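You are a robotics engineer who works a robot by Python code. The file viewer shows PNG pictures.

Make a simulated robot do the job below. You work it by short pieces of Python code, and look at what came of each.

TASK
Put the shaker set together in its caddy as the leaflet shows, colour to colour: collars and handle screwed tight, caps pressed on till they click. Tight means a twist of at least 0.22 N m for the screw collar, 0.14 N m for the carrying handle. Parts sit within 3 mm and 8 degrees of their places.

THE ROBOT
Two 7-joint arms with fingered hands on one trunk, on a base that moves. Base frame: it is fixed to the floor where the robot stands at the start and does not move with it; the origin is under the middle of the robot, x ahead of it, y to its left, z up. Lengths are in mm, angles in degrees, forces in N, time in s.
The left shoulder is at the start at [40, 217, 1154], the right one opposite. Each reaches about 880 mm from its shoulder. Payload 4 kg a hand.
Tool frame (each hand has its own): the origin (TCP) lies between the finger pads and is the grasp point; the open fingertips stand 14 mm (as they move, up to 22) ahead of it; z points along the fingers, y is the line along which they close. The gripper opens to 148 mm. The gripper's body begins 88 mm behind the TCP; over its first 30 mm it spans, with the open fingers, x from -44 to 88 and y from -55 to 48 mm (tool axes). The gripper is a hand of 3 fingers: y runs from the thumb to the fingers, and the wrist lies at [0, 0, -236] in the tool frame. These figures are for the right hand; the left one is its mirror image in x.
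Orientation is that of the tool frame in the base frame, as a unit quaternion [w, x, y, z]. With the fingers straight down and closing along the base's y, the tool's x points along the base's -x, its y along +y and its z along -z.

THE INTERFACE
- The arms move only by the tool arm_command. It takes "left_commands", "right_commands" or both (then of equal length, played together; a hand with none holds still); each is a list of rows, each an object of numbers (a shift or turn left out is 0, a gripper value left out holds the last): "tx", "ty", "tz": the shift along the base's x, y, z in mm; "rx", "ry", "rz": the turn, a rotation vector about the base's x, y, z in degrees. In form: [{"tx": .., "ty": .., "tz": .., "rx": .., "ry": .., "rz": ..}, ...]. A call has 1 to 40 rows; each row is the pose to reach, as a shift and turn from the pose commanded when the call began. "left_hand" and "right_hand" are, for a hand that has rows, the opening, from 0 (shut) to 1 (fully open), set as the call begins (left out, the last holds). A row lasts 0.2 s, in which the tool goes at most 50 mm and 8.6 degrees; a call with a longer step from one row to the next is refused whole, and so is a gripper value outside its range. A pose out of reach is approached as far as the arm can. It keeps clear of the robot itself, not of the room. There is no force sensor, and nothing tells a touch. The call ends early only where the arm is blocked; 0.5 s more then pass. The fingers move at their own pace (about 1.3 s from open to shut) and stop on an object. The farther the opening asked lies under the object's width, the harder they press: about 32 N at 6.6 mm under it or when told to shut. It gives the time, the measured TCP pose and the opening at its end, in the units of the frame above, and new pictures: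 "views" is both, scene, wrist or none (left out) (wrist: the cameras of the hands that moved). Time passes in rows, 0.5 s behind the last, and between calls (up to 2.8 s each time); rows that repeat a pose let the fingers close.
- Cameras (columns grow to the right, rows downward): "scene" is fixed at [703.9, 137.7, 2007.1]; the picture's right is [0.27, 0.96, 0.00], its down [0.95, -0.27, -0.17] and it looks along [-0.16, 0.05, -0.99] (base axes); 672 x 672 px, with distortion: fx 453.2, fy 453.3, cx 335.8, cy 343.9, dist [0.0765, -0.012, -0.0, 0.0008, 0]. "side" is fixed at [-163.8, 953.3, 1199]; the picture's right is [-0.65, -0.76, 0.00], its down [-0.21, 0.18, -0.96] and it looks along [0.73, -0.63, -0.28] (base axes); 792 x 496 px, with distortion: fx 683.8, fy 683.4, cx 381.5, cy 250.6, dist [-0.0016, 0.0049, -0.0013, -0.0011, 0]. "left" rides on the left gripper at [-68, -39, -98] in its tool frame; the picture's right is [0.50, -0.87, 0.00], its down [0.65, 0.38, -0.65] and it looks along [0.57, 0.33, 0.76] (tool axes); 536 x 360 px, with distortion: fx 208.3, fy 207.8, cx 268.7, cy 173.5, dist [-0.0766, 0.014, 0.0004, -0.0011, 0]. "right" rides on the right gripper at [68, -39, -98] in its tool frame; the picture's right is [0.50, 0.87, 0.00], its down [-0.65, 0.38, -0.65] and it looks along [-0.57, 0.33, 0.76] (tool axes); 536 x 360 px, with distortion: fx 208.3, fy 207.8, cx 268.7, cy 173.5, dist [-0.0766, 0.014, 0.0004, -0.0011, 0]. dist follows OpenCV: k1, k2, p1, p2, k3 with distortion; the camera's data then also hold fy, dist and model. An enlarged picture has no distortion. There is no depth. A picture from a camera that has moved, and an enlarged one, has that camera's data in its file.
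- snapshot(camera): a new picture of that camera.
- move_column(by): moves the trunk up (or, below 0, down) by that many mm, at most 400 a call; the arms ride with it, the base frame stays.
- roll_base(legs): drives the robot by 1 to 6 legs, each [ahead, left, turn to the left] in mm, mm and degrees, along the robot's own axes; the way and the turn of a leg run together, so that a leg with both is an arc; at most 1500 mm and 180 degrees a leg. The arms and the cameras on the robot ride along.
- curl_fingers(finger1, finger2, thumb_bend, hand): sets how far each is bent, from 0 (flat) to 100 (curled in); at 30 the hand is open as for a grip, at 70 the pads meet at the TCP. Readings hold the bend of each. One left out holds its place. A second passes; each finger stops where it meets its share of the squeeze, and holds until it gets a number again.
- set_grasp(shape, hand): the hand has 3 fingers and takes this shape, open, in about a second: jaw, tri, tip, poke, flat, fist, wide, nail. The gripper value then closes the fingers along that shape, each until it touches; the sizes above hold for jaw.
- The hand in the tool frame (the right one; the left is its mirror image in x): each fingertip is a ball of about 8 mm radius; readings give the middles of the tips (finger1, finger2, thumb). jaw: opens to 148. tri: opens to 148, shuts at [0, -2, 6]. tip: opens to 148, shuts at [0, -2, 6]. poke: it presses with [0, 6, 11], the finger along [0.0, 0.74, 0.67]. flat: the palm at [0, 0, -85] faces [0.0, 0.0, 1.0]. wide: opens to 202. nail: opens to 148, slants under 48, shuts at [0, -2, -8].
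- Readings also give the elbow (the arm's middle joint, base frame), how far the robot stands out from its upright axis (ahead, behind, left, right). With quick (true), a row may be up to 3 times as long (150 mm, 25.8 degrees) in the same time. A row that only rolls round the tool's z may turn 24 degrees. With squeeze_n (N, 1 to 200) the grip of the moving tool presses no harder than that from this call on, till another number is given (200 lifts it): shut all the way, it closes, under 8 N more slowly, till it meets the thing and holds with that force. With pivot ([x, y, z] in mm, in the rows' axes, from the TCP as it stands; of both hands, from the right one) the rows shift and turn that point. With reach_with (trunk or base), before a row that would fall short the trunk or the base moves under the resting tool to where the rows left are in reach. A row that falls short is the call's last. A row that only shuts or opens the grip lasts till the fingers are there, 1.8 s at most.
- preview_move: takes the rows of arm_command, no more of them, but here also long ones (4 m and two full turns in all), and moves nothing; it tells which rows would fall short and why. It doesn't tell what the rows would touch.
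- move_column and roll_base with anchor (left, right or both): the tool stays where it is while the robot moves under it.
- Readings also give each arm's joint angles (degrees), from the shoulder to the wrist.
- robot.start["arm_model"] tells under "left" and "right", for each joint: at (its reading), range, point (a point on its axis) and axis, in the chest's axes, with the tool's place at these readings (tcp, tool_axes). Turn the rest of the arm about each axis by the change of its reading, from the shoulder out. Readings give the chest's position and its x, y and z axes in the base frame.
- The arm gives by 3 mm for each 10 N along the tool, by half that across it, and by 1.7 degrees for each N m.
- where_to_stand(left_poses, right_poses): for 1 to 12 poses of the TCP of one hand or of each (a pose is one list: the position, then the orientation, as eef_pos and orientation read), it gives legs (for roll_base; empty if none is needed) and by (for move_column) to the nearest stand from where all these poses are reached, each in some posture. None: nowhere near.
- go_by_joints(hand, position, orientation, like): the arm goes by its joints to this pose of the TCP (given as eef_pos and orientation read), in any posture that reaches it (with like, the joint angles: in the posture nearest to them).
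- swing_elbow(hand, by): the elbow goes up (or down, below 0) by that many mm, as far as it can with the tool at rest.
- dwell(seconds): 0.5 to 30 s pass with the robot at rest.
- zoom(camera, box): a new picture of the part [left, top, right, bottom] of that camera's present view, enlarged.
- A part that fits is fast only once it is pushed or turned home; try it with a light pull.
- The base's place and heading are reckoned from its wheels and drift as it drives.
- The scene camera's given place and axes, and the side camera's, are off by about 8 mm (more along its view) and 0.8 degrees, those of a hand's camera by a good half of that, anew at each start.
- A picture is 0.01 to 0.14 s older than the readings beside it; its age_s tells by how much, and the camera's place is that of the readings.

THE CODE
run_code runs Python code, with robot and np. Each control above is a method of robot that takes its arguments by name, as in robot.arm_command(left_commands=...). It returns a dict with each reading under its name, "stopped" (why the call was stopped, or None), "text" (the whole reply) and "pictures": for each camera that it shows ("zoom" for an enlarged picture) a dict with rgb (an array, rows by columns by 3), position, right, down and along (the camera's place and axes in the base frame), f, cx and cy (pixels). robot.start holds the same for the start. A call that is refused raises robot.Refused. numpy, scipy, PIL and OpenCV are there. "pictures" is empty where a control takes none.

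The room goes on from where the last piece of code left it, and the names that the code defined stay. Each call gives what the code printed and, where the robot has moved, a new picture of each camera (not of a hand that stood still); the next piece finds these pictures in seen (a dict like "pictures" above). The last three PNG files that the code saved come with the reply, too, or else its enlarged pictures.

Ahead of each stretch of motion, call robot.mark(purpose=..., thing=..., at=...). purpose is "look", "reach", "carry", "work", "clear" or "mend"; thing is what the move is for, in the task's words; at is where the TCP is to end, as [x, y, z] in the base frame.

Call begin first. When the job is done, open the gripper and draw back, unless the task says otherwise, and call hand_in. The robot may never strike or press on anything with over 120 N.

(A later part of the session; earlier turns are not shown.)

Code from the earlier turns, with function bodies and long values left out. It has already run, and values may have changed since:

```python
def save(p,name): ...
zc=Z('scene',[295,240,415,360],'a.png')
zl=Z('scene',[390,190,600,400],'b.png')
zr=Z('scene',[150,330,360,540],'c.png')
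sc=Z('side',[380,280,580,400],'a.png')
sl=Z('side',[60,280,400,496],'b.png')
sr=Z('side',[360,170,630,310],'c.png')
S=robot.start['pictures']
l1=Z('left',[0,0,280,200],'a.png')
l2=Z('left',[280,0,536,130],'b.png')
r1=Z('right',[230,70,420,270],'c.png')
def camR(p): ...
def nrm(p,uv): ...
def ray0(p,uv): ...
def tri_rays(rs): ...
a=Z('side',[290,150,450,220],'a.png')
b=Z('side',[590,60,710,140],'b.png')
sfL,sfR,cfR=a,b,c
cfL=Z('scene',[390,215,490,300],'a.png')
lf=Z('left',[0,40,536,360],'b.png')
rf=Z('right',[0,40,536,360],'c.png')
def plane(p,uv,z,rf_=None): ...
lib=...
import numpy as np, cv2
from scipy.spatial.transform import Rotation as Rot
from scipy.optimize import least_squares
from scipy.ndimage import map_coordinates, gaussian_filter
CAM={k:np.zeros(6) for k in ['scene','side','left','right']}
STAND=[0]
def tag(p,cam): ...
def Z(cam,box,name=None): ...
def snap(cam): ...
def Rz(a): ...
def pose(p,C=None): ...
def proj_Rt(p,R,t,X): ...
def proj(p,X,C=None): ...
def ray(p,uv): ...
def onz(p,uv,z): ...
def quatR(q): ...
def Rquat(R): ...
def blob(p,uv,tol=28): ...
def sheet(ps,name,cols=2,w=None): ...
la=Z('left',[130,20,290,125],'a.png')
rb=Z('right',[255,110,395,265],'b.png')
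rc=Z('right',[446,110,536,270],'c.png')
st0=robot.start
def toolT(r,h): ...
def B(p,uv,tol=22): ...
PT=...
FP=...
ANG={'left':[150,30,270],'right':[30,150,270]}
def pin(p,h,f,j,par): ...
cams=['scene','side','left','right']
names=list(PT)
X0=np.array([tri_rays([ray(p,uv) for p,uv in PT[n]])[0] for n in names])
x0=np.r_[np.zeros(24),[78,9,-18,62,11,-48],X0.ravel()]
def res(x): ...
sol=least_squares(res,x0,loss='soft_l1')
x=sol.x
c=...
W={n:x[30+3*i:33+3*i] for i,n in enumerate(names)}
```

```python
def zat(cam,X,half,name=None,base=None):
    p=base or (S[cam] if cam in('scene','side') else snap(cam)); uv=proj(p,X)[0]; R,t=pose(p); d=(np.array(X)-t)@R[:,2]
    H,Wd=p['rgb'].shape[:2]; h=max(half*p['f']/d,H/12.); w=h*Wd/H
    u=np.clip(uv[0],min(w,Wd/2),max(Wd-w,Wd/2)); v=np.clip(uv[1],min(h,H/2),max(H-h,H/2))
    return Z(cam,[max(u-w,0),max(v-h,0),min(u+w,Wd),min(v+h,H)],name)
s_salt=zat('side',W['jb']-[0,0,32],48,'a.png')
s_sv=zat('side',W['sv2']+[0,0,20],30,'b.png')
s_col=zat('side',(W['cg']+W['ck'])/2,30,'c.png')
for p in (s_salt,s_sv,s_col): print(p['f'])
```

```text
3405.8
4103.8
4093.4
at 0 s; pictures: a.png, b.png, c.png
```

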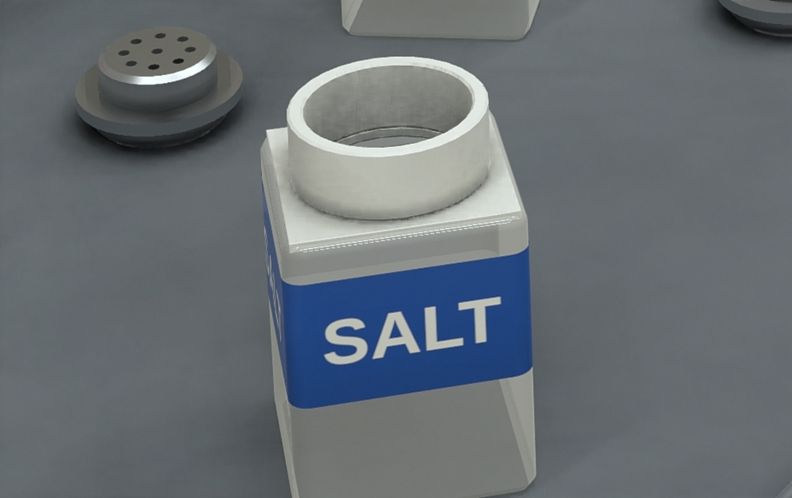

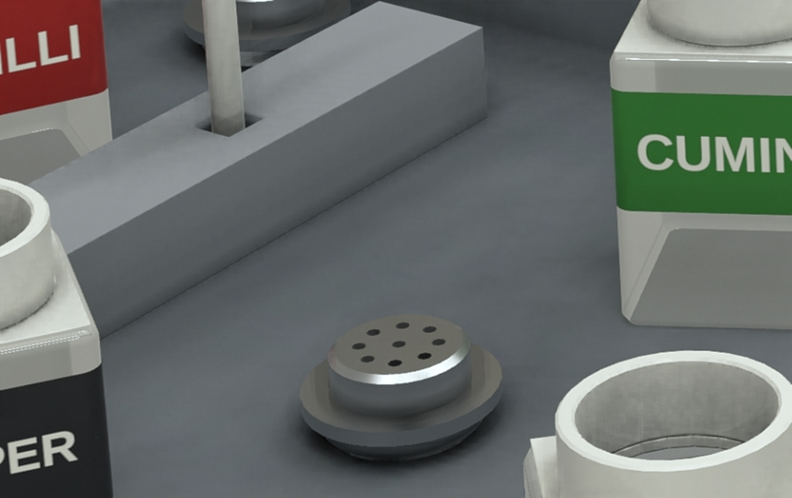

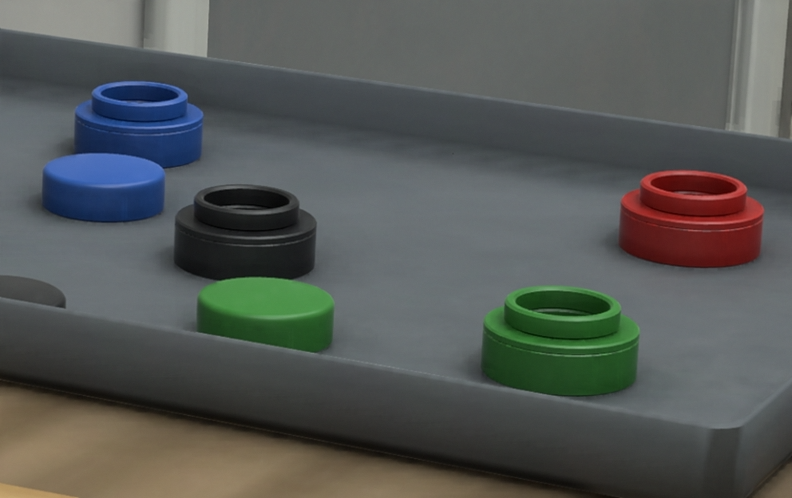

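```python
lib2=r'''
def circ(c,r,n=72,R=None,a0=0,a1=360):
    a=np.radians(np.linspace(a0,a1,n)); P=np.c_[r*np.cos(a),r*np.sin(a),0*a]
    return np.array(c,float)+(P if R is None else P@R.T)
def seg(a,b,n=14,m=.08):
    s=np.linspace(m,1-m,n)[:,None]; return np.array(a,float)*(1-s)+np.array(b,float)*s
def rect(c,hx,hy,yaw,n=12,m=.1):
    P=[np.array(c)+Rz(yaw)@[sx*hx,sy*hy,0] for sx,sy in [(1,1),(-1,1),(-1,-1),(1,-1)]]
    return [seg(P[i],P[(i+1)%4],n,m) for i in range(4)]
def draw(p,curves,name=None,col=(255,0,255),sc=1,im=None):
    im=cv2.resize(np.asarray(p['rgb']).astype(np.uint8),None,fx=sc,fy=sc,interpolation=cv2.INTER_CUBIC) if im is None else im
    for c in curves:
        uv=(proj(p,c)+.5)*sc-.5
        for q in uv:
            if np.all(np.abs(q)<5000): cv2.circle(im,(int(q[0]*16),int(q[1]*16)),14,col,-1,cv2.LINE_AA,4)
    if name: save(im,name)
    return im
def edges(p,curve,s=4,thr=5):
    if '_g' not in p: p['_g']=gaussian_filter(np.asarray(p['rgb'],float),(0.8,0.8,0))
    g=p['_g']; uv=proj(p,curve); T=np.gradient(uv,axis=0); T/=np.linalg.norm(T,axis=1)[:,None]+1e-9; N=np.c_[-T[:,1],T[:,0]]
    k=np.arange(-s-.5,s+.75,.25); Q=uv[:,None,:]+k[None,:,None]*N[:,None,:]
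    V=np.stack([map_coordinates(g[...,c],[Q[...,1],Q[...,0]],order=1,mode='nearest') for c in range(3)],-1)
    G=np.linalg.norm(V[:,4:]-V[:,:-4],axis=2); kk=k[2:-2]
    i=np.argmax(G*np.exp(-.5*(kk/(1.2*s))**2),1); 
    H,Wd=g.shape[:2]; ar=np.arange(len(uv))
    ok=(G[ar,i]>thr)&(i>0)&(i<len(kk)-1)&(uv[:,0]>s+2)&(uv[:,0]<Wd-s-3)&(uv[:,1]>s+2)&(uv[:,1]<H-s-3)
    return ok,uv+kk[i][:,None]*N,N
def efit(model,x0,views,ss=(6,3,2),prior=None,thr=5):
    """model(x)->list of curves; views: list of (pic, indices or None)"""
    x=np.array(x0,float); x0=x.copy()
    for s in ss:
        cv_=model(x); M=[]
        for p,idx in views:
            for i in (range(len(cv_)) if idx is None else idx):
                ok,m,N=edges(p,cv_[i],s,thr)
                if ok.sum(): M.append((p,i,ok,m[ok],N[ok]))
        def f(x):
            c=model(x); o=[np.sum((proj(p,c[i][ok])-m)*N,1) for p,i,ok,m,N in M]
            if prior is not None: o.append((x-x0)/np.array(prior))
            return np.concatenate(o)
        so=least_squares(f,x,loss='cauchy',f_scale=.7,x_scale='jac'); x=so.x
    efit.M=M
    return x,np.median(np.abs(so.fun)),len(so.fun)
'''
exec(lib2)
# caddy
def caddy_curves(x):
    cx,cy,z,yaw,hx,hy,px,py,ph,lx,ly,lhx,lhy,lz,sx,sh=x; c=np.array([cx,cy,z]); R=Rz(yaw); o=rect(c,hx,hy,yaw,30,.04)
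    for a,b in [(-1,1),(1,1),(1,-1),(-1,-1)]: o+=rect(c+R@[a*px,b*py,0],ph,ph,yaw)
    for a,b in [(-1,1),(1,1),(1,-1),(-1,-1)]: o+=rect(c+R@[a*px,b*ly,lz],lhx,lhy,yaw,8,.15)
    for a in (-1,1): o+=rect(c+R@[a*sx,0,0],sh,sh,yaw,5,.2)
    return o
print(onz(zc,(368,139),832.5),onz(zc,(282,198),832.5),onz(zc,(343,280),832.5),onz(zc,(429,221),832.5),onz(zc,(243,203),832.5),onz(zc,(223,217),832.5))
xc0=[423.8,268,832.5,19.3,91.8,92,48.1,48.1,24.5,0,82,18,4.8,1,75.8,5.7]
xc,e,n=efit(caddy_curves,xc0,[(zc,None),(sc,None),(l2,None)],ss=(3,2,2),prior=[5]*16); print(xc,e,n)
draw(zc,caddy_curves(xc),'a.png',sc=1.5);draw(sc,caddy_curves(xc),'b.png',sc=1.5);draw(l2,caddy_curves(xc),'c.png',sc=2)
```

```text
[329.57 313.9  832.5 ] [346.72 265.48 832.5 ] [394.14 282.26 832.5 ] [377.28 330.48 832.5 ] [343.96 246.66 832.5 ] [348.06 235.44 832.5 ]
[423.65 268.26 832.89  19.28  91.95  91.89  47.97  48.05  23.93  -0.    82.03  20.14   5.17   0.77  75.96   4.41] 0.2978242566694971 1095
at 0 s; pictures: a.png, b.png, c.png
```

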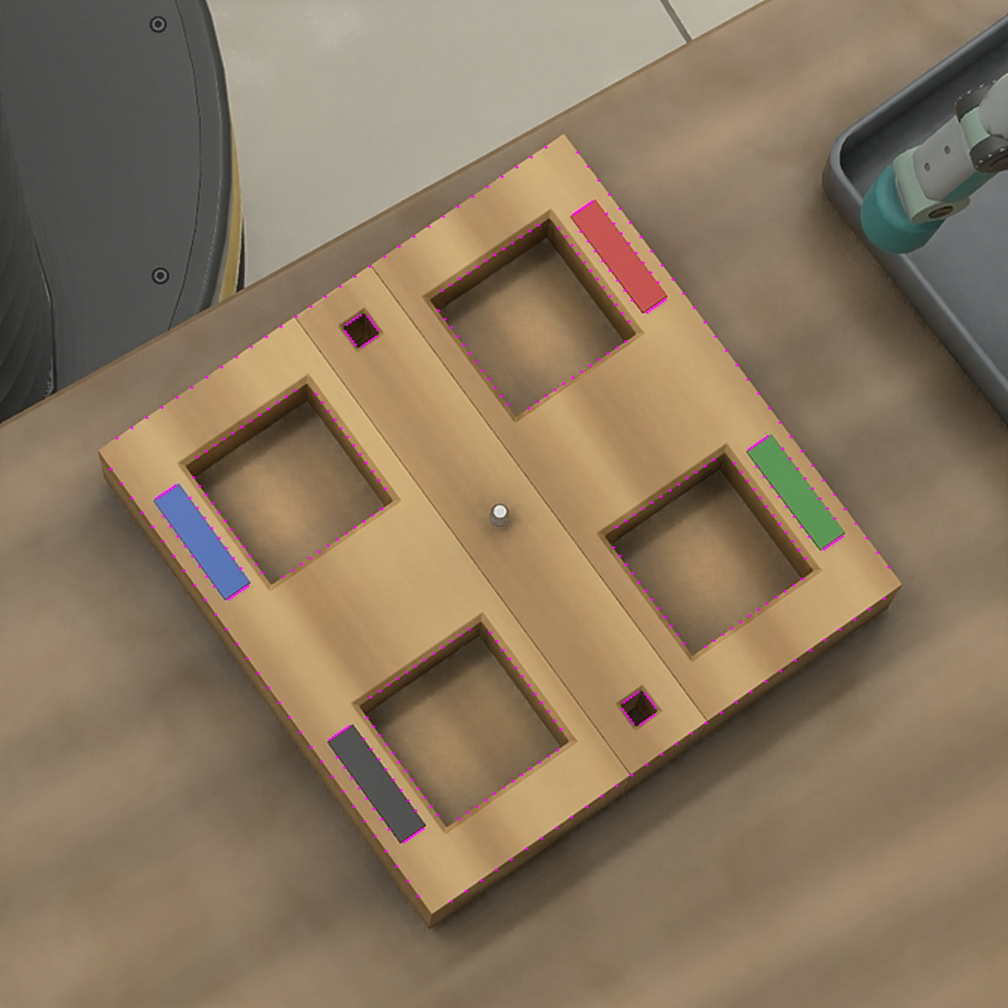

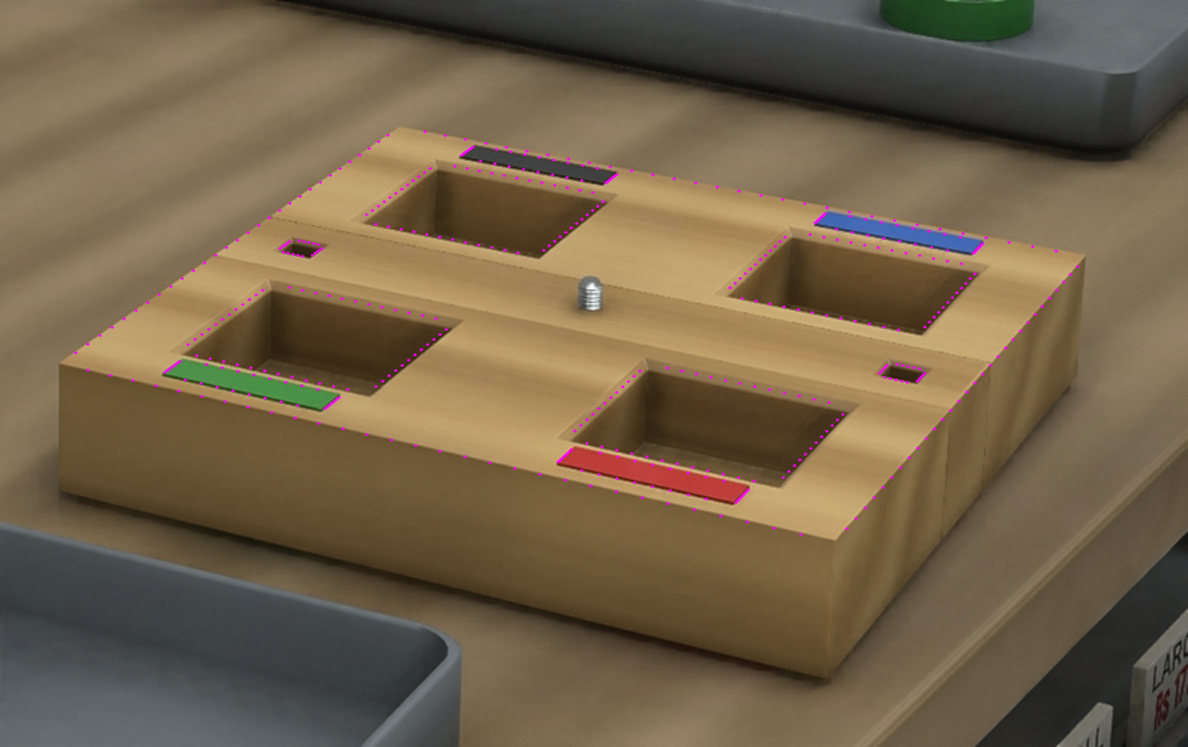

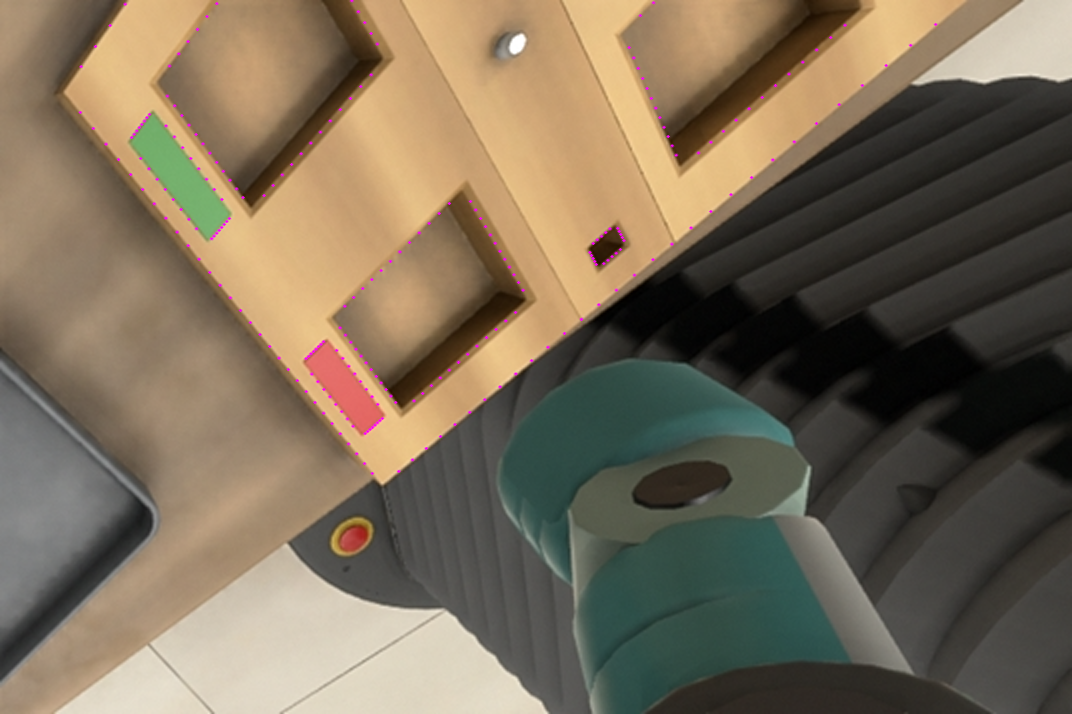

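```python
CAD=dict(c=np.array(xc[:3]),yaw=xc[3])
JV={}
for n in ['jb','jg','jr','jk']:
    JV[n]=[zat('scene',W[n]-[0,0,20],50),zat('side',W[n]-[0,0,32],52)]
sheet([JV[n][0] for n in JV],'a.png'); sheet([JV[n][1] for n in JV],'b.png')
for n in JV:
    x,e,k=efit(lambda x:[circ(x[:3],x[3]),circ(x[:3],x[4])],[*W[n],19,16],[(p,None) for p in JV[n]],ss=(4,2,2)); print(n,x,e,k); W[n]=x[:3]
```

```text
jb [340.83 647.68 877.    19.02  15.85] 0.38244804255947246 269
jg [492.58 536.72 876.88  19.03  15.81] 0.4775078841579854 284
jr [636.45 638.93 876.76  18.89  15.93] 0.36167176699911024 262
jk [478.66 710.64 876.95  19.05  15.81] 0.4944716493802937 271
at 0 s; pictures: a.png, b.png
```

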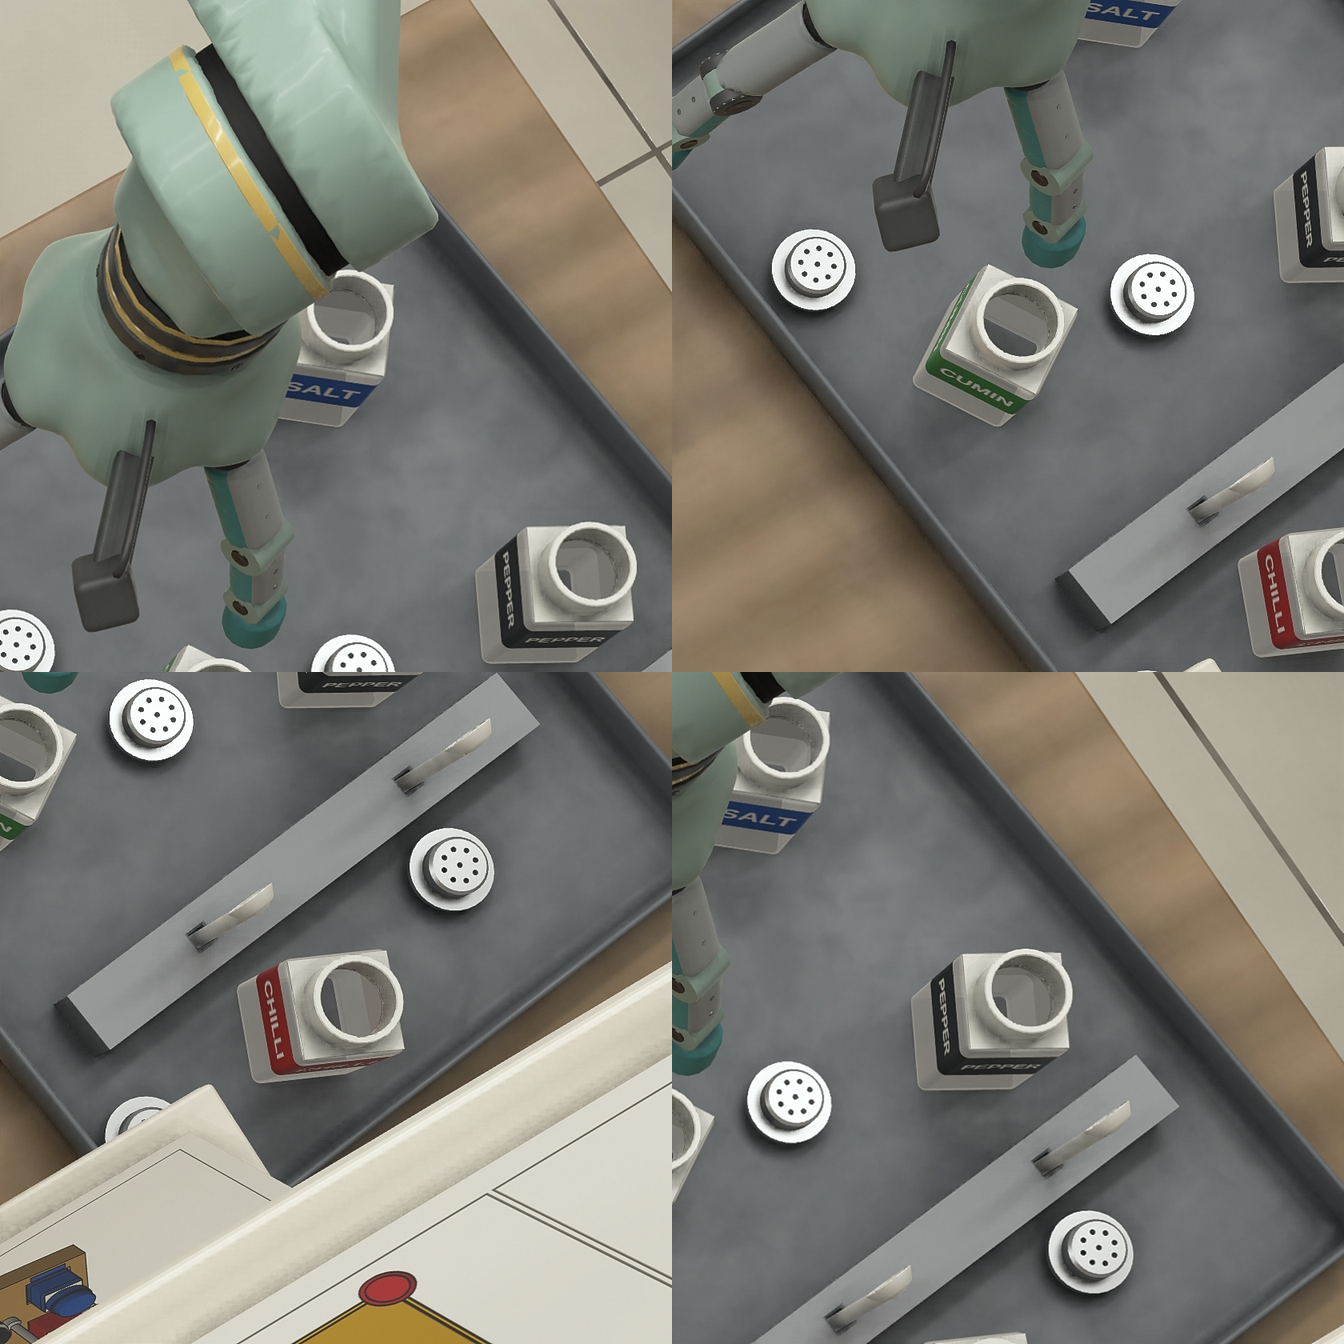

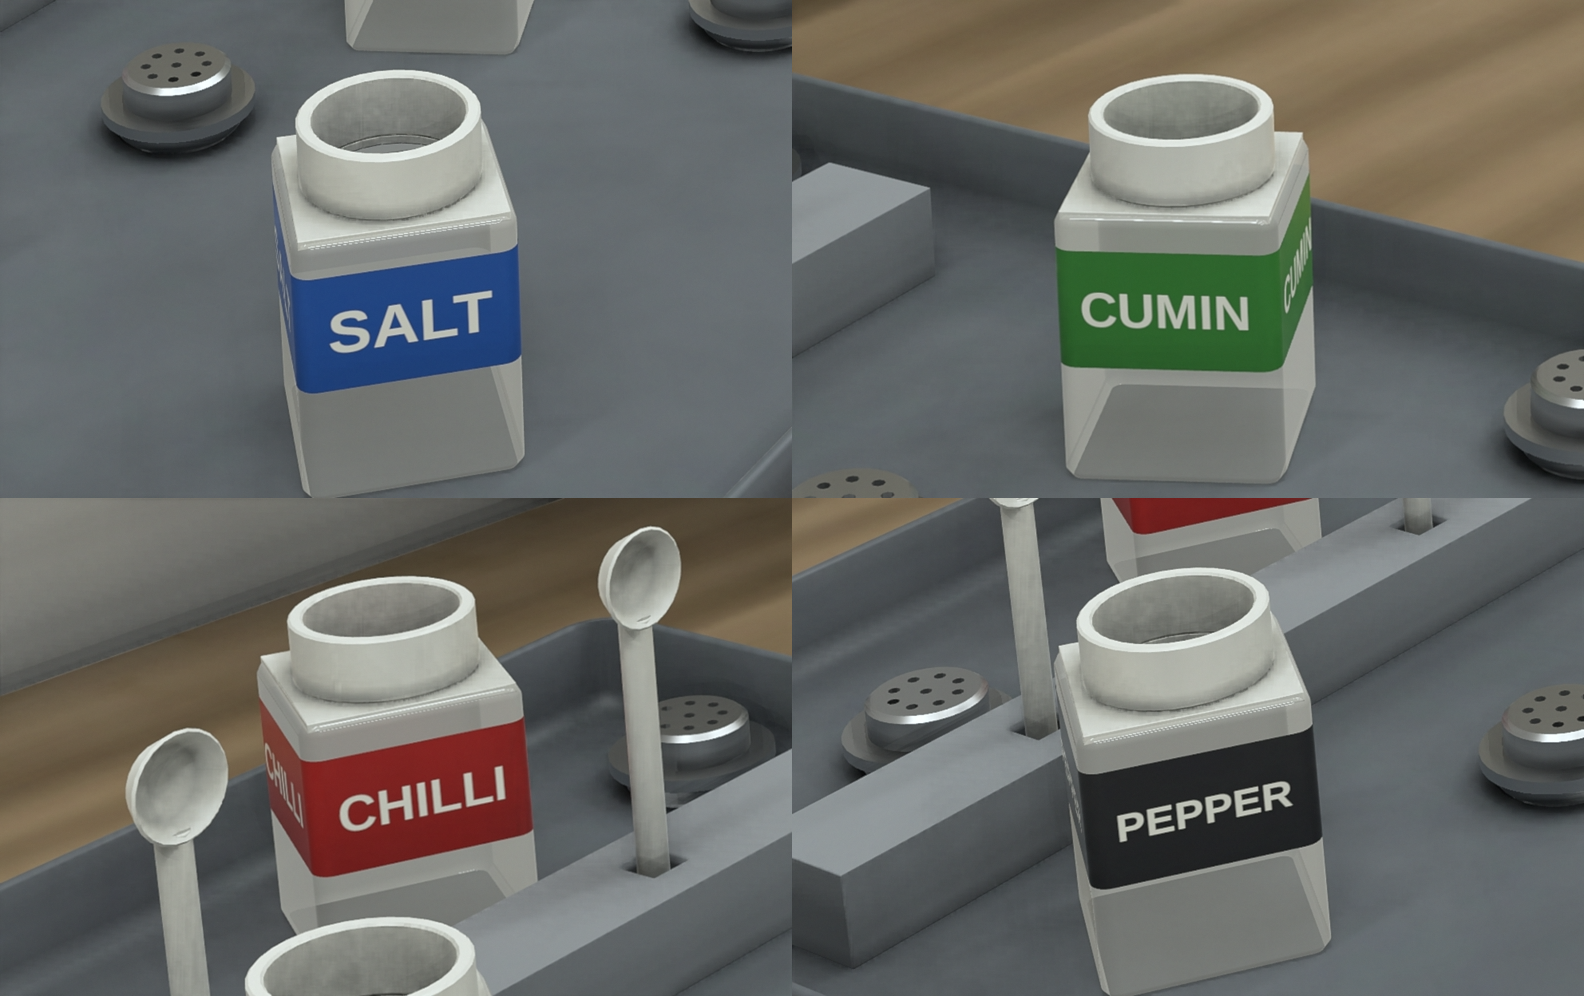

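```python
p=JV['jb'][1]
# heights from the salt jar
def onvert(p,uv,c,nvec,d):
    o,r=ray(p,uv); n=np.array(nvec); s=(d+n@(np.array(c)-o))/(n@r); return o+s*r
a=onz(p,(298,243),863); b=onz(p,(511,212),863); print(a,b,np.linalg.norm(a-b))
yaw0={'jb':None}
def yawof(p,u1,u2,z):
    d=onz(p,u2,z)-onz(p,u1,z); return np.degrees(np.arctan2(d[1],d[0]))%90
yaw0={'jb':yawof(JV['jb'][1],(298,243),(511,212),863),'jg':yawof(JV['jg'][1],(1062-792,210),(1272-792,216),863),'jr':yawof(JV['jr'][1],(306,733-498),(514,685-498),863),'jk':yawof(JV['jk'][1],(1088-792,737-498),(1303-792,691-498),863)}
print(yaw0)
nv=Rz(yaw0['jb']+90)@[1,0,0]; print(nv)
for uv in [(410,264),(410,378),(410,483)]: print(onvert(p,uv,W['jb'],nv,22))
def faces(p,c,yaw):
    return [i for i in range(4) if (Rz(yaw+90*i)@[1,0,0])@(pose(p)[1]-c)/np.linalg.norm(pose(p)[1]-c)>0.2]
def jar_curves(c,yaw,h=22.2,z1=22,z2=46,R=None):
    o=[circ([0,0,0],19),circ([0,0,0],15.85)]
    for i in range(4):
        for z in (z1,z2): o.append(seg(Rz(yaw+90*i)@[h,-18,-z],Rz(yaw+90*i)@[h,18,-z],20,0))
    return [np.array(c)+(q if R is None else q@R.T) for q in o]
JY={}
for n in JV:
    vs=[(p,[0,1]+[2+2*i+j for i in faces(p,W[n],yaw0[n]) for j in (0,1)]) for p in JV[n]]
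    x,e,k=efit(lambda x:jar_curves(x[:3],*x[3:]),[*W[n],yaw0[n],22.2,22,46],vs,ss=(8,4,2,2),prior=[9]*7); print(n,x,e,k); W[n]=x[:3]; JY[n]=x[3]
    JV[n].append(draw(JV[n][1],jar_curves(x[:3],*x[3:])))
sheet([JV[n][2] for n in JV],'a.png')
```

```text
[330.39 676.11 863.  ] [312.46 636.98 863.  ] 43.043720915701165
{'jb': np.float64(65.38437593756055), 'jg': np.float64(45.69465978335097), 'jr': np.float64(84.98078241809141), 'jk': np.float64(76.64443407589343)}
[-0.91  0.42  0.  ]
[320.6  656.35 854.94]
[321.02 657.26 828.71]
[321.41 658.11 804.05]
jb [340.79 647.69 877.02  65.13  22.86  21.8   47.78] 0.25815087168219353 358
jg [492.57 536.73 876.89  46.17  23.29  21.55  47.49] 0.2650023178973179 372
jr [636.58 639.2  876.69  80.42  23.54  21.46  47.33] 0.4840924626664103 414
jk [478.21 710.79 877.16  75.06  23.88  21.18  47.09] 0.4989485908517527 389
at 0 s; pictures: a.png
```

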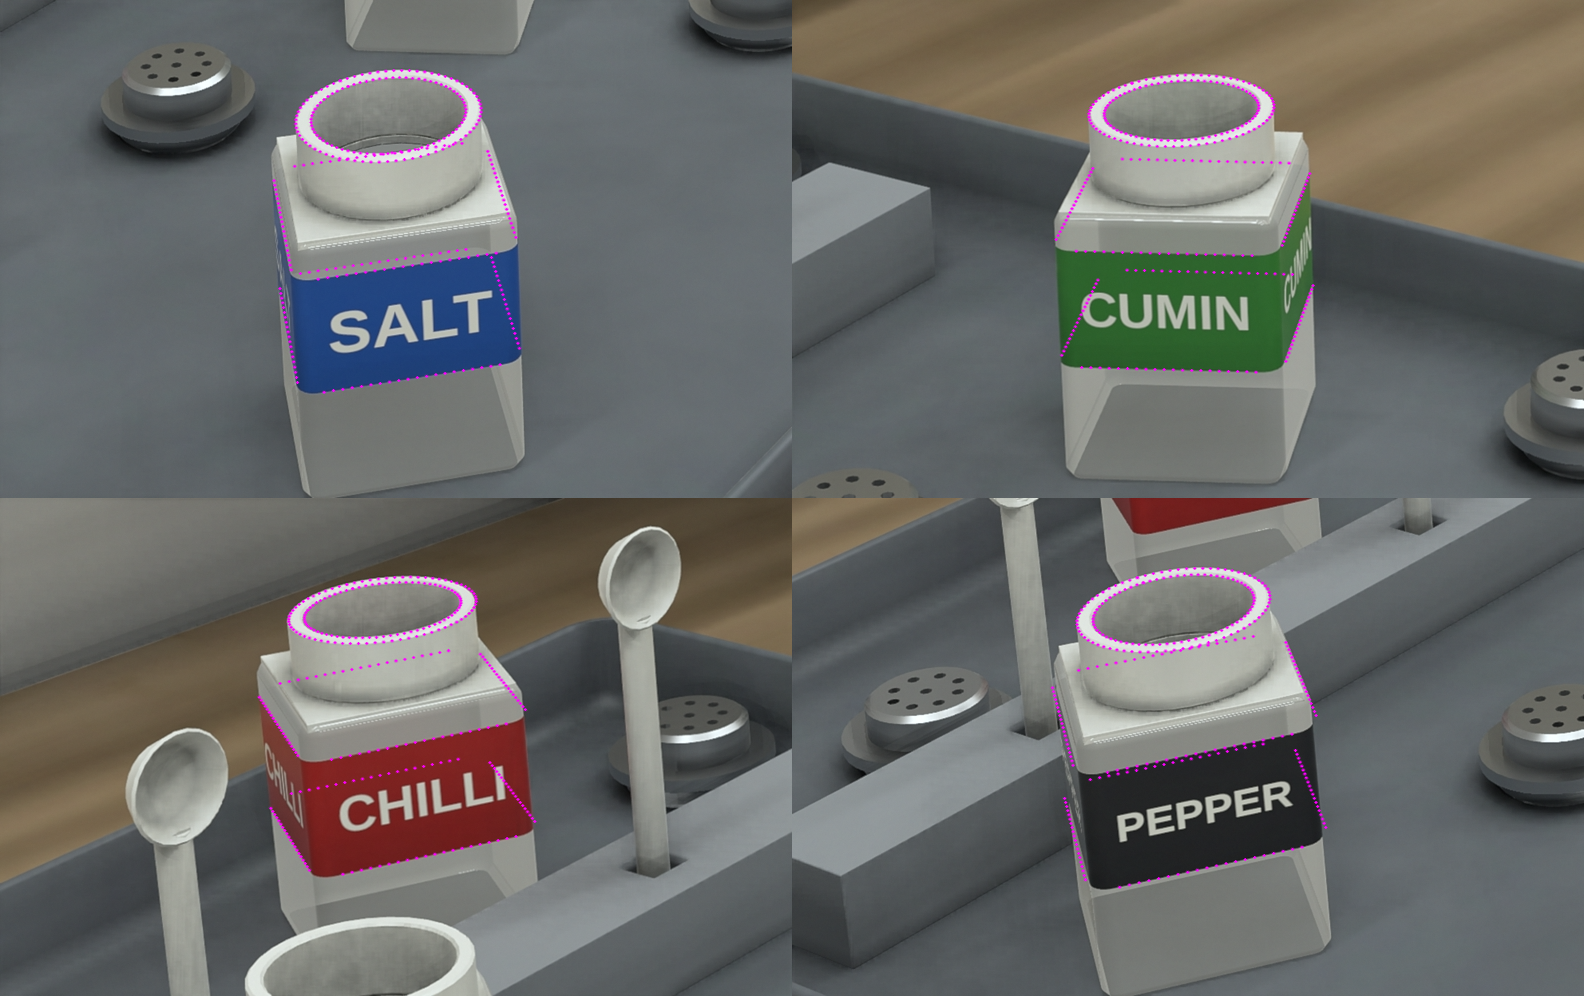

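```python
def near_az(p,c):
    d=pose(p)[1]-np.array(c); return np.degrees(np.arctan2(d[1],d[0]))
# sieve
ps=[zat('scene',W['sv2'],30),zat('side',W['sv2'],25)]
az=near_az(ps[1],W['sv2'])
def svm(x): 
    c=x[:3]; return [circ(c-[0,0,x[4]],x[3],a0=az-120,a1=az+120),circ(c-[0,0,x[5]],x[3],a0=az-80,a1=az+80),circ(c,x[6]),circ(c-[0,0,x[8]],x[7],a0=az-80,a1=az+80),circ(c-[0,0,x[4]],x[7],a0=az-70,a1=az+70),circ(c-[0,0,x[10]],x[9],a0=az-50,a1=az+50)]
x,e,k=efit(svm,[*W['sv2'],18,8,10.5,11.2,12.5,1.3,15,15],[(ps[1],None),(ps[0],[0,2])],ss=(4,3,2),prior=[2]*11); print('sieve',x,e)
i1=draw(ps[1],svm(x))
pc=[zat('scene',W['cg'],30),zat('side',W['cg'],25)]; az=near_az(pc[1],W['cg'])
def clm(x):
    c=x[:3]; return [circ(c,x[3]),circ(c,x[4]),circ(c-[0,0,x[6]],x[3],a0=az-80,a1=az+80),circ(c-[0,0,x[6]],x[5],a0=az-130,a1=az+130),circ(c-[0,0,x[7]],x[5],a0=az-80,a1=az+80)]
x,e,k=efit(clm,[*W['cg'],16.8,13.8,22.5,6,20],[(pc[1],None),(pc[0],[0,1,3])],ss=(4,3,2),prior=[2]*8); print('collar',x,e)
i2=draw(pc[1],clm(x))
pp=[zat('scene',W['pb'],30),zat('side',W['pb'],25)]; az=near_az(pp[1],W['pb'])
def cpm(x):
    c=x[:3]; return [circ(c,x[3]),circ(c-[0,0,x[4]],x[3],a0=az-80,a1=az+80)]
x,e,k=efit(cpm,[*W['pb'],20,11],[(pp[1],None),(pp[0],[0])],ss=(4,3,2),prior=[2]*5); print('cap',x,e)
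i3=draw(pp[1],cpm(x))
sheet([i1,i2,i3],'a.png')
hs=Z('side',[380,180,500,270],'b.png'); hc=zat('scene',[772,0,880],40,'c.png')
```

```text
sieve [485.19 621.35 820.57  18.95   8.36  11.36  12.09  13.4    1.32  17.9   13.49] 0.2668533002230737
collar [555.39 -51.83 826.02  16.58  14.88  23.05   7.25  22.33] 0.24999999838875156
cap [774.79 -83.55 816.13  20.65  13.67] 0.22617187540804928
at 0 s; pictures: a.png, b.png, c.png
```

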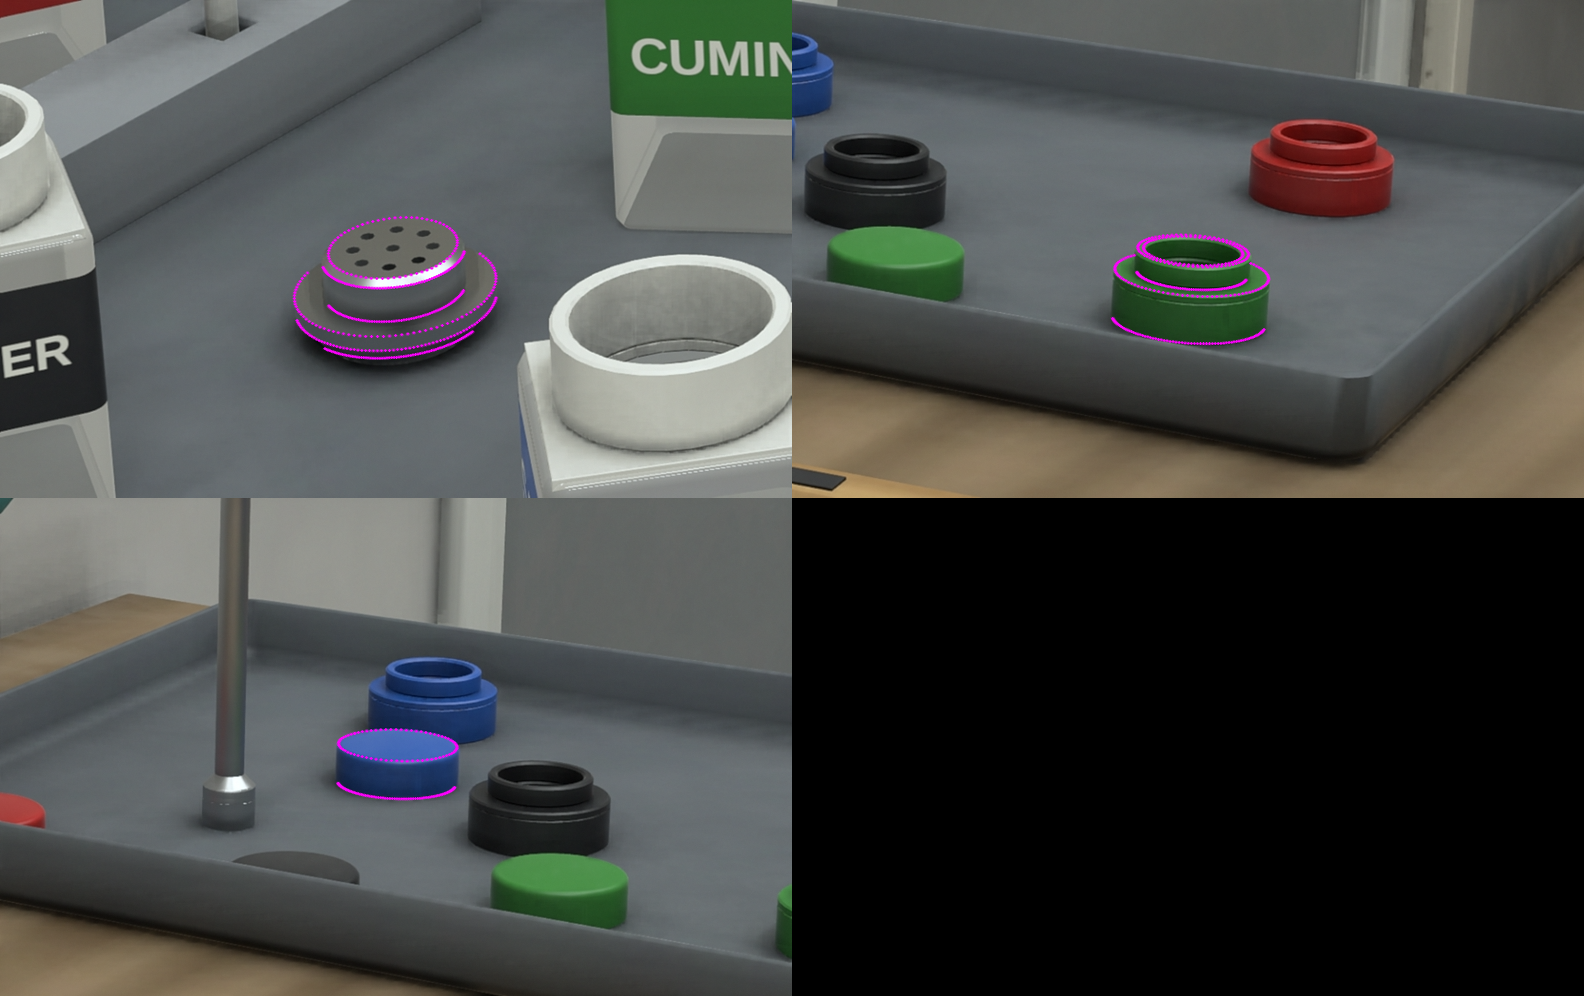

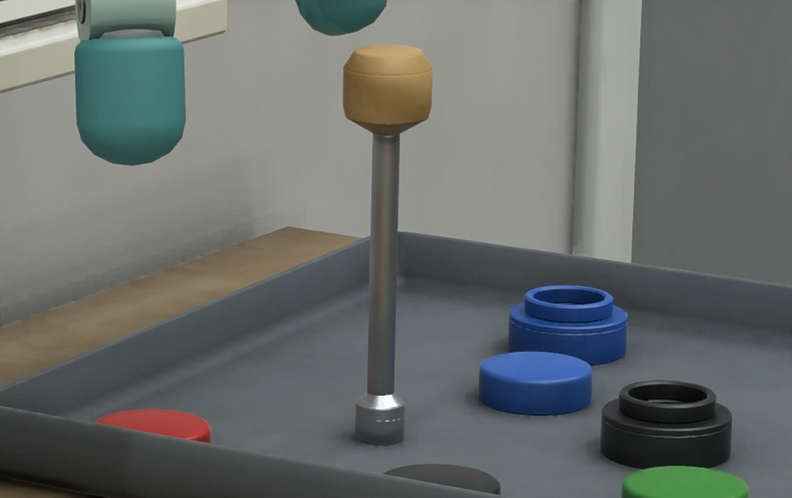

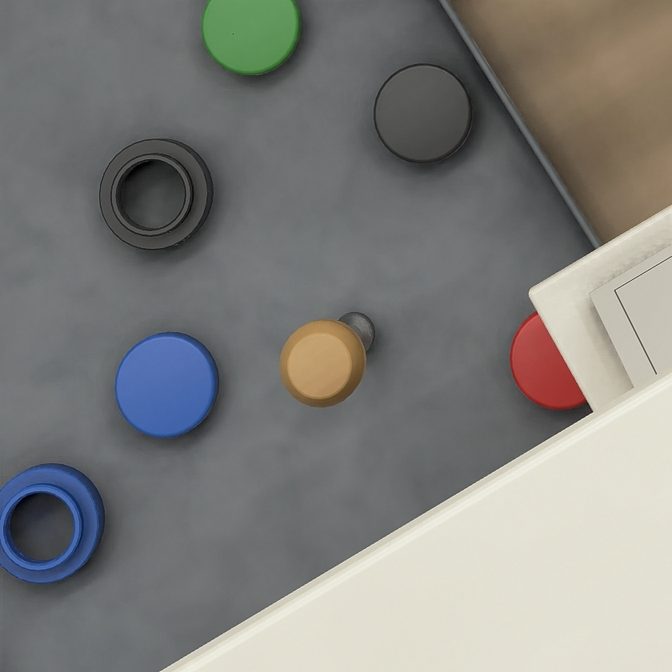

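```python
sh1=Z('side',[110,170,270,270],'a.png'); sh2=Z('scene',[440,300,552,412],'b.png'); sh3=Z('scene',[160,170,360,370],'c.png')
print('redcap',onz(hc,(560,361),816.3))
print('knob top',*tri_rays([ray(hc,(321,366)),ray(hs,(388,52))]))
print('handle foot',*tri_rays([ray(hc,(355,332)),ray(hs,(380,438))]))
```

```text
redcap [811.18  80.75 816.3 ]
knob top [776.74  -1.4  947.1 ] [0.29 0.29]
handle foot [776.16  -1.62 803.  ] [0.21 0.21]
at 0 s; pictures: a.png, b.png, c.png
```

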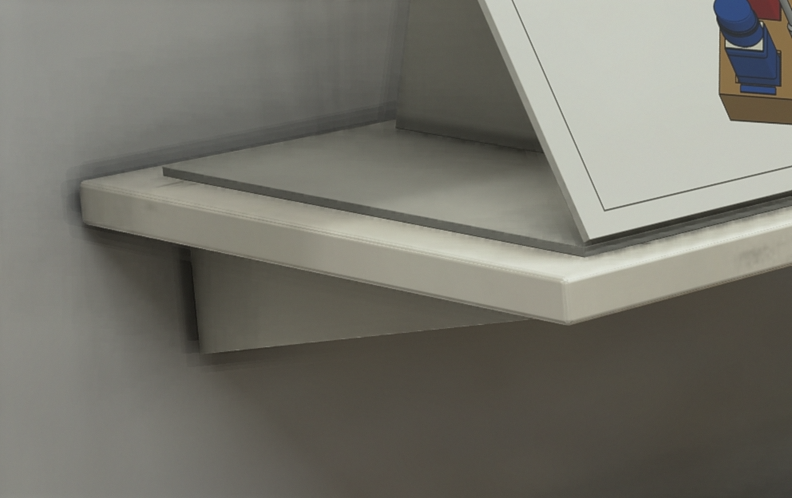

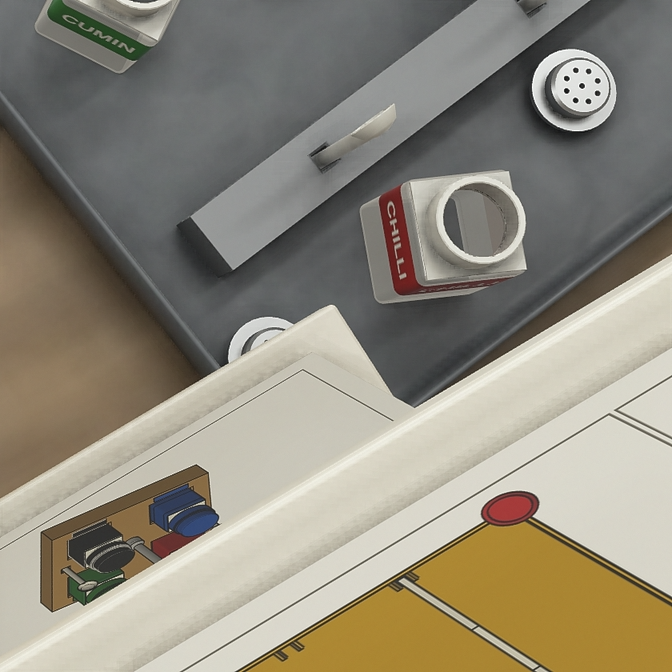

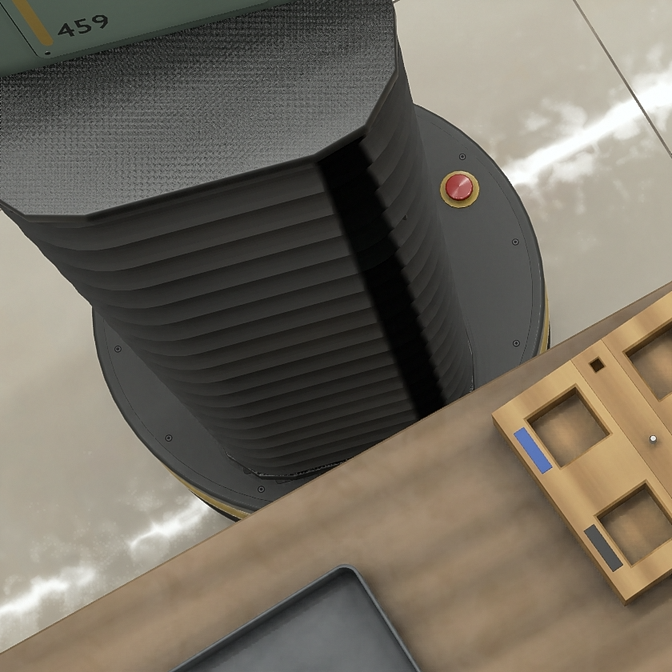

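```python
SHL,e=tri_rays([ray(sh1,(566,279)),ray(sh2,(332,305))]); print('shelf L',SHL,e)
SHR,e=tri_rays([ray(hs,(226,-3)),ray(hc,(529,292))]); print('shelf R',SHR,e)
def heightat(p,uv,xy):
    o,d=ray(p,uv); s=((np.array(xy[:2])-o[:2])@d[:2])/(d[:2]@d[:2]); return (o+s*d)
print('under',heightat(sh1,(567,324),SHL),heightat(hs,(226,31),SHR),'wall',onz(sh1,(82,182),SHL[2]))
TH=np.degrees(np.arctan2(*(SHL-SHR)[[0,1]]))*-1; print('table heading',TH)
nt=lambda P:(Rz(-14.3)@np.array([P[0],P[1],P[2] if len(P)>2 else 0]))
print('leaflet corner',tri_rays([ray(sh1,(588,240)),ray(sh2,(312,354))]))
W['sv4']=tri_rays([ray(JV['jr'][1],(692,715-498)),ray(sh2,(270,352))])[0]; print(W['sv4'], onz(JV['jr'][1],(692,715-498),820.4))
W['pr']=onz(hc,(560,361),816.3); W['knob']=np.array([776.5,-1.5,947.1])
for uv in [(545,300),(95,330),(120,410),(200,497),(520,190)]: print([np.round(np.hypot(*onz(sh3,uv,z)[:2])) for z in (100,150,200,250,300)])
for uv in [(322,155),(367,133),(397,66),(92,217),(22,215)]: print(onz(sh3,uv,950))
print('side bellows',heightat(S['side'],(701,205),onz(sh3,(322,155),950)))
print('cabinet',onz(S['scene'],(505,100),0),onz(S['scene'],(628,230),0))
print('wall pt',nt(onz(sh1,(82,182),SHL[2])),'SHL',nt(SHL),'SHR',nt(SHR))
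for n in W: print(n,W[n],nt(W[n]))
print(proj(S['side'],[[780,0,1290],[650,600,1260]]))
sp=[Z('side',[100,295,235,420],'a.png'),Z('scene',[470,265,560,355],'b.png')]
ss1=Z('side',[165,300,245,350],'c.png')
```

```text
shelf L [658.99 527.69 978.39] [0.27 0.27]
shelf R [770.55  83.41 977.4 ] [0.01 0.01]
under [659.33 528.37 965.78] [770.46  83.31 965.68] wall [869.33 581.36 978.39]
table heading 14.09584266925247
leaflet corner (array([674.98, 511.97, 984.11]), array([0.26, 0.26]))
[664.1  556.03 820.08] [665.05 557.16 820.4 ]
[np.float64(272.0), np.float64(271.0), np.float64(271.0), np.float64(272.0), np.float64(275.0)]
[np.float64(316.0), np.float64(299.0), np.float64(284.0), np.float64(269.0), np.float64(256.0)]
[np.float64(295.0), np.float64(286.0), np.float64(278.0), np.float64(271.0), np.float64(266.0)]
[np.float64(273.0), np.float64(275.0), np.float64(277.0), np.float64(280.0), np.float64(285.0)]
[np.float64(309.0), np.float64(296.0), np.float64(286.0), np.float64(276.0), np.float64(268.0)]
[177.5   81.85 950.  ]
[169.87 118.03 950.  ]
[124.56 152.87 950.  ]
[178.14 -91.58 950.  ]
[ 162.62 -140.37  950.  ]
side bellows [ 214.53   98.27 1020.77]
cabinet [-531.84 1335.81    0.  ] [ 246.15 1652.22    0.  ]
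wall pt [985.99 348.63 978.39] SHL [768.91 348.57 978.39] SHR [ 767.27 -109.5   977.4 ]
A [306.63 324.35 833.08] [377.25 238.57 833.08]
B [479.75 385.34 832.54] [560.07 254.9  832.54]
C [541.12 211.31 832.32] [576.55  71.1  832.32]
D [367.68 151.05 832.43] [393.6   55.55 832.43]
stud [423.77 268.08 839.98] [476.86 155.1  839.98]
h1 [351.71 242.73 833.37] [400.76 148.34 833.37]
h2 [494.95 293.22 833.03] [552.04 161.88 833.03]
lr [351.16 329.7  834.04] [421.71 232.75 834.04]
lg [441.87 361.48 833.83] [517.46 241.14 833.83]
lb [405.18 174.89 833.99] [435.82  69.4  833.99]
lk [495.91 206.68 833.49] [531.6   77.79 833.49]
sv1 [431.61 476.57 820.2 ] [535.95 355.19 820.2 ]
sv2 [485.04 620.56 820.14] [623.29 481.53 820.14]
sv3 [588.86 728.85 819.6 ] [750.64 560.82 819.6 ]
jg [492.57 536.73 876.89] [609.88 398.43 876.89]
jb [340.79 647.69 877.02] [490.21 543.45 877.02]
jr [636.58 639.2  876.69] [774.74 462.16 876.69]
jk [478.21 710.79 877.16] [638.96 570.65 877.16]
cr [ 609.15 -195.75  825.47] [ 541.93 -340.15  825.47]
cg [555.85 -51.33 826.27] [ 525.95 -187.03  826.27]
ck [695.62 -67.66 825.31] [ 657.35 -237.38  825.31]
cb [ 815.61 -145.78  825.16] [ 754.33 -342.72  825.16]
pg [637.98 -10.23 816.86] [ 615.69 -167.5   816.86]
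pb [774.73 -83.39 815.6 ] [ 730.12 -272.17  815.6 ]
pk [694.24  50.62 816.5 ] [ 685.23 -122.43  816.5 ]
sv4 [664.1  556.03 820.08] [780.86 374.77 820.08]
pr [811.18  80.75 816.3 ] [ 805.99 -122.11  816.3 ]
knob [776.5  -1.5 947.1] [ 752.07 -193.25  947.1 ]
[[441.04   5.71]
 [157.17   2.61]]
at 0 s; pictures: a.png, b.png, c.png
```

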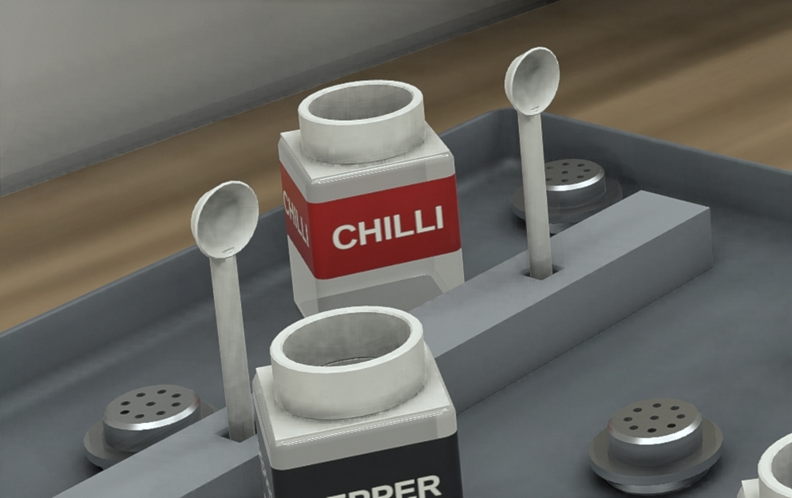

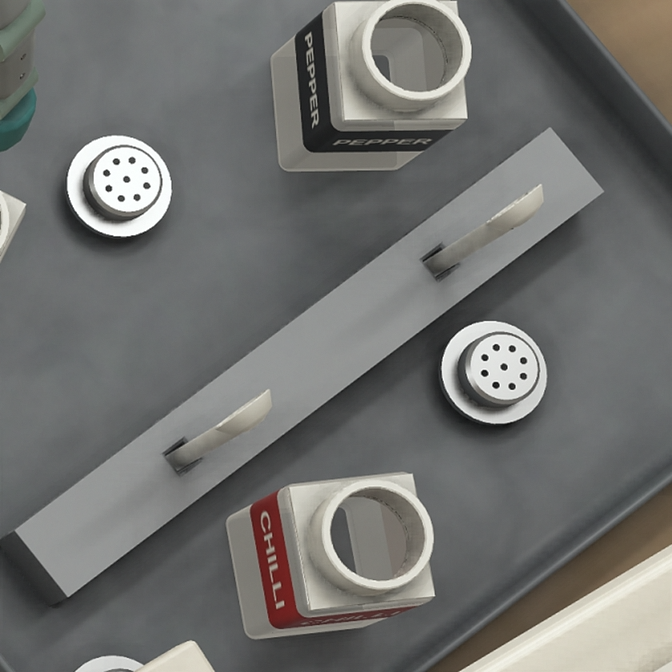

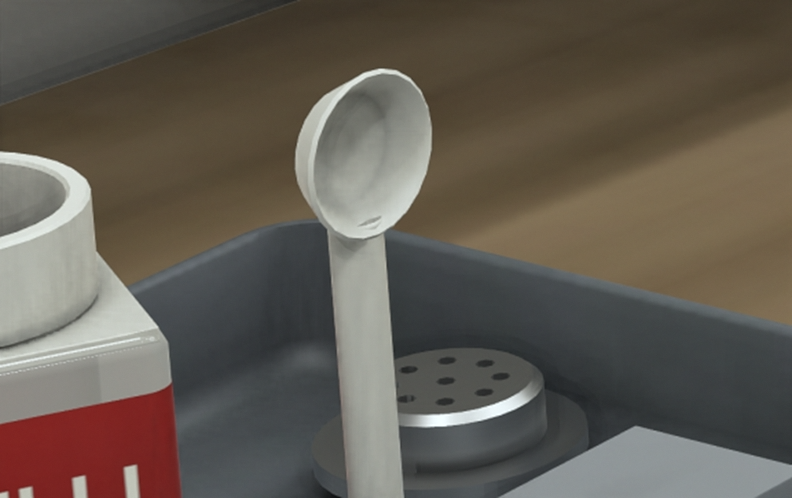

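```python
AM=robot.start['arm_model']
def fk(h,q):
    m=AM[h]; R=np.eye(3); t=np.zeros(3); pts=[]
    for i in range(7):
        ax=np.array(m['axis'][i]); ax=ax/np.linalg.norm(ax); p=np.array(m['point'][i]); pts.append(R@p+t)
        Ri=Rot.from_rotvec(ax*np.radians(q[i]-m['at'][i])).as_matrix(); t=t+R@(p-Ri@p); R=R@Ri
    return R@np.array(m['tool_axes']).T,R@np.array(m['tcp'])+t,np.array(pts)
for e in (2,10,20,30,40,50,70,100,144):
    q=np.array(AM['left']['at']); q[3]=e; P=fk('left',q)[2]; print(e,np.linalg.norm(P[5]-P[1]))
print(nt(onz(S['scene'],(125,383),801)),nt(onz(S['scene'],(503,173),801)))
for uv in [(322,155),(367,133),(397,66)]: print(onz(sh3,uv,1020))
hw=Z('side',[280,0,480,125],'a.png')
Rl,tl=toolT(st0,'left')
im=draw(hw,[circ(tl+[0,0,z],r) for z,r in [(88,45),(136,33),(150,30),(180,30)]],'a.png')
hw2=Z('scene',[420,150,520,250]); draw(hw2,[circ(tl+[0,0,z],r) for z,r in [(88,45),(150,30),(236,50)]],'b.png')
hw3=Z('scene',[0,340,100,440]); Rr,tr=toolT(st0,'right'); draw(hw3,[circ(tr+[0,0,z],r) for z,r in [(88,45),(150,30),(236,50)]],'c.png')
```

```text
2 643.9328791489754
10 645.8169720498038
20 643.8285997334268
30 637.03084413468
40 625.47838482338
50 609.2644473580351
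70 563.4164197438839
100 464.2141624650315
144 269.06423475265035
[ 356.54 -474.61  801.  ] [360.35 714.83 801.  ]
[ 212.54   85.17 1020.  ]
[ 205.4   118.97 1020.  ]
[ 163.08  151.51 1020.  ]
at 0 s; pictures: a.png, b.png, c.png
```

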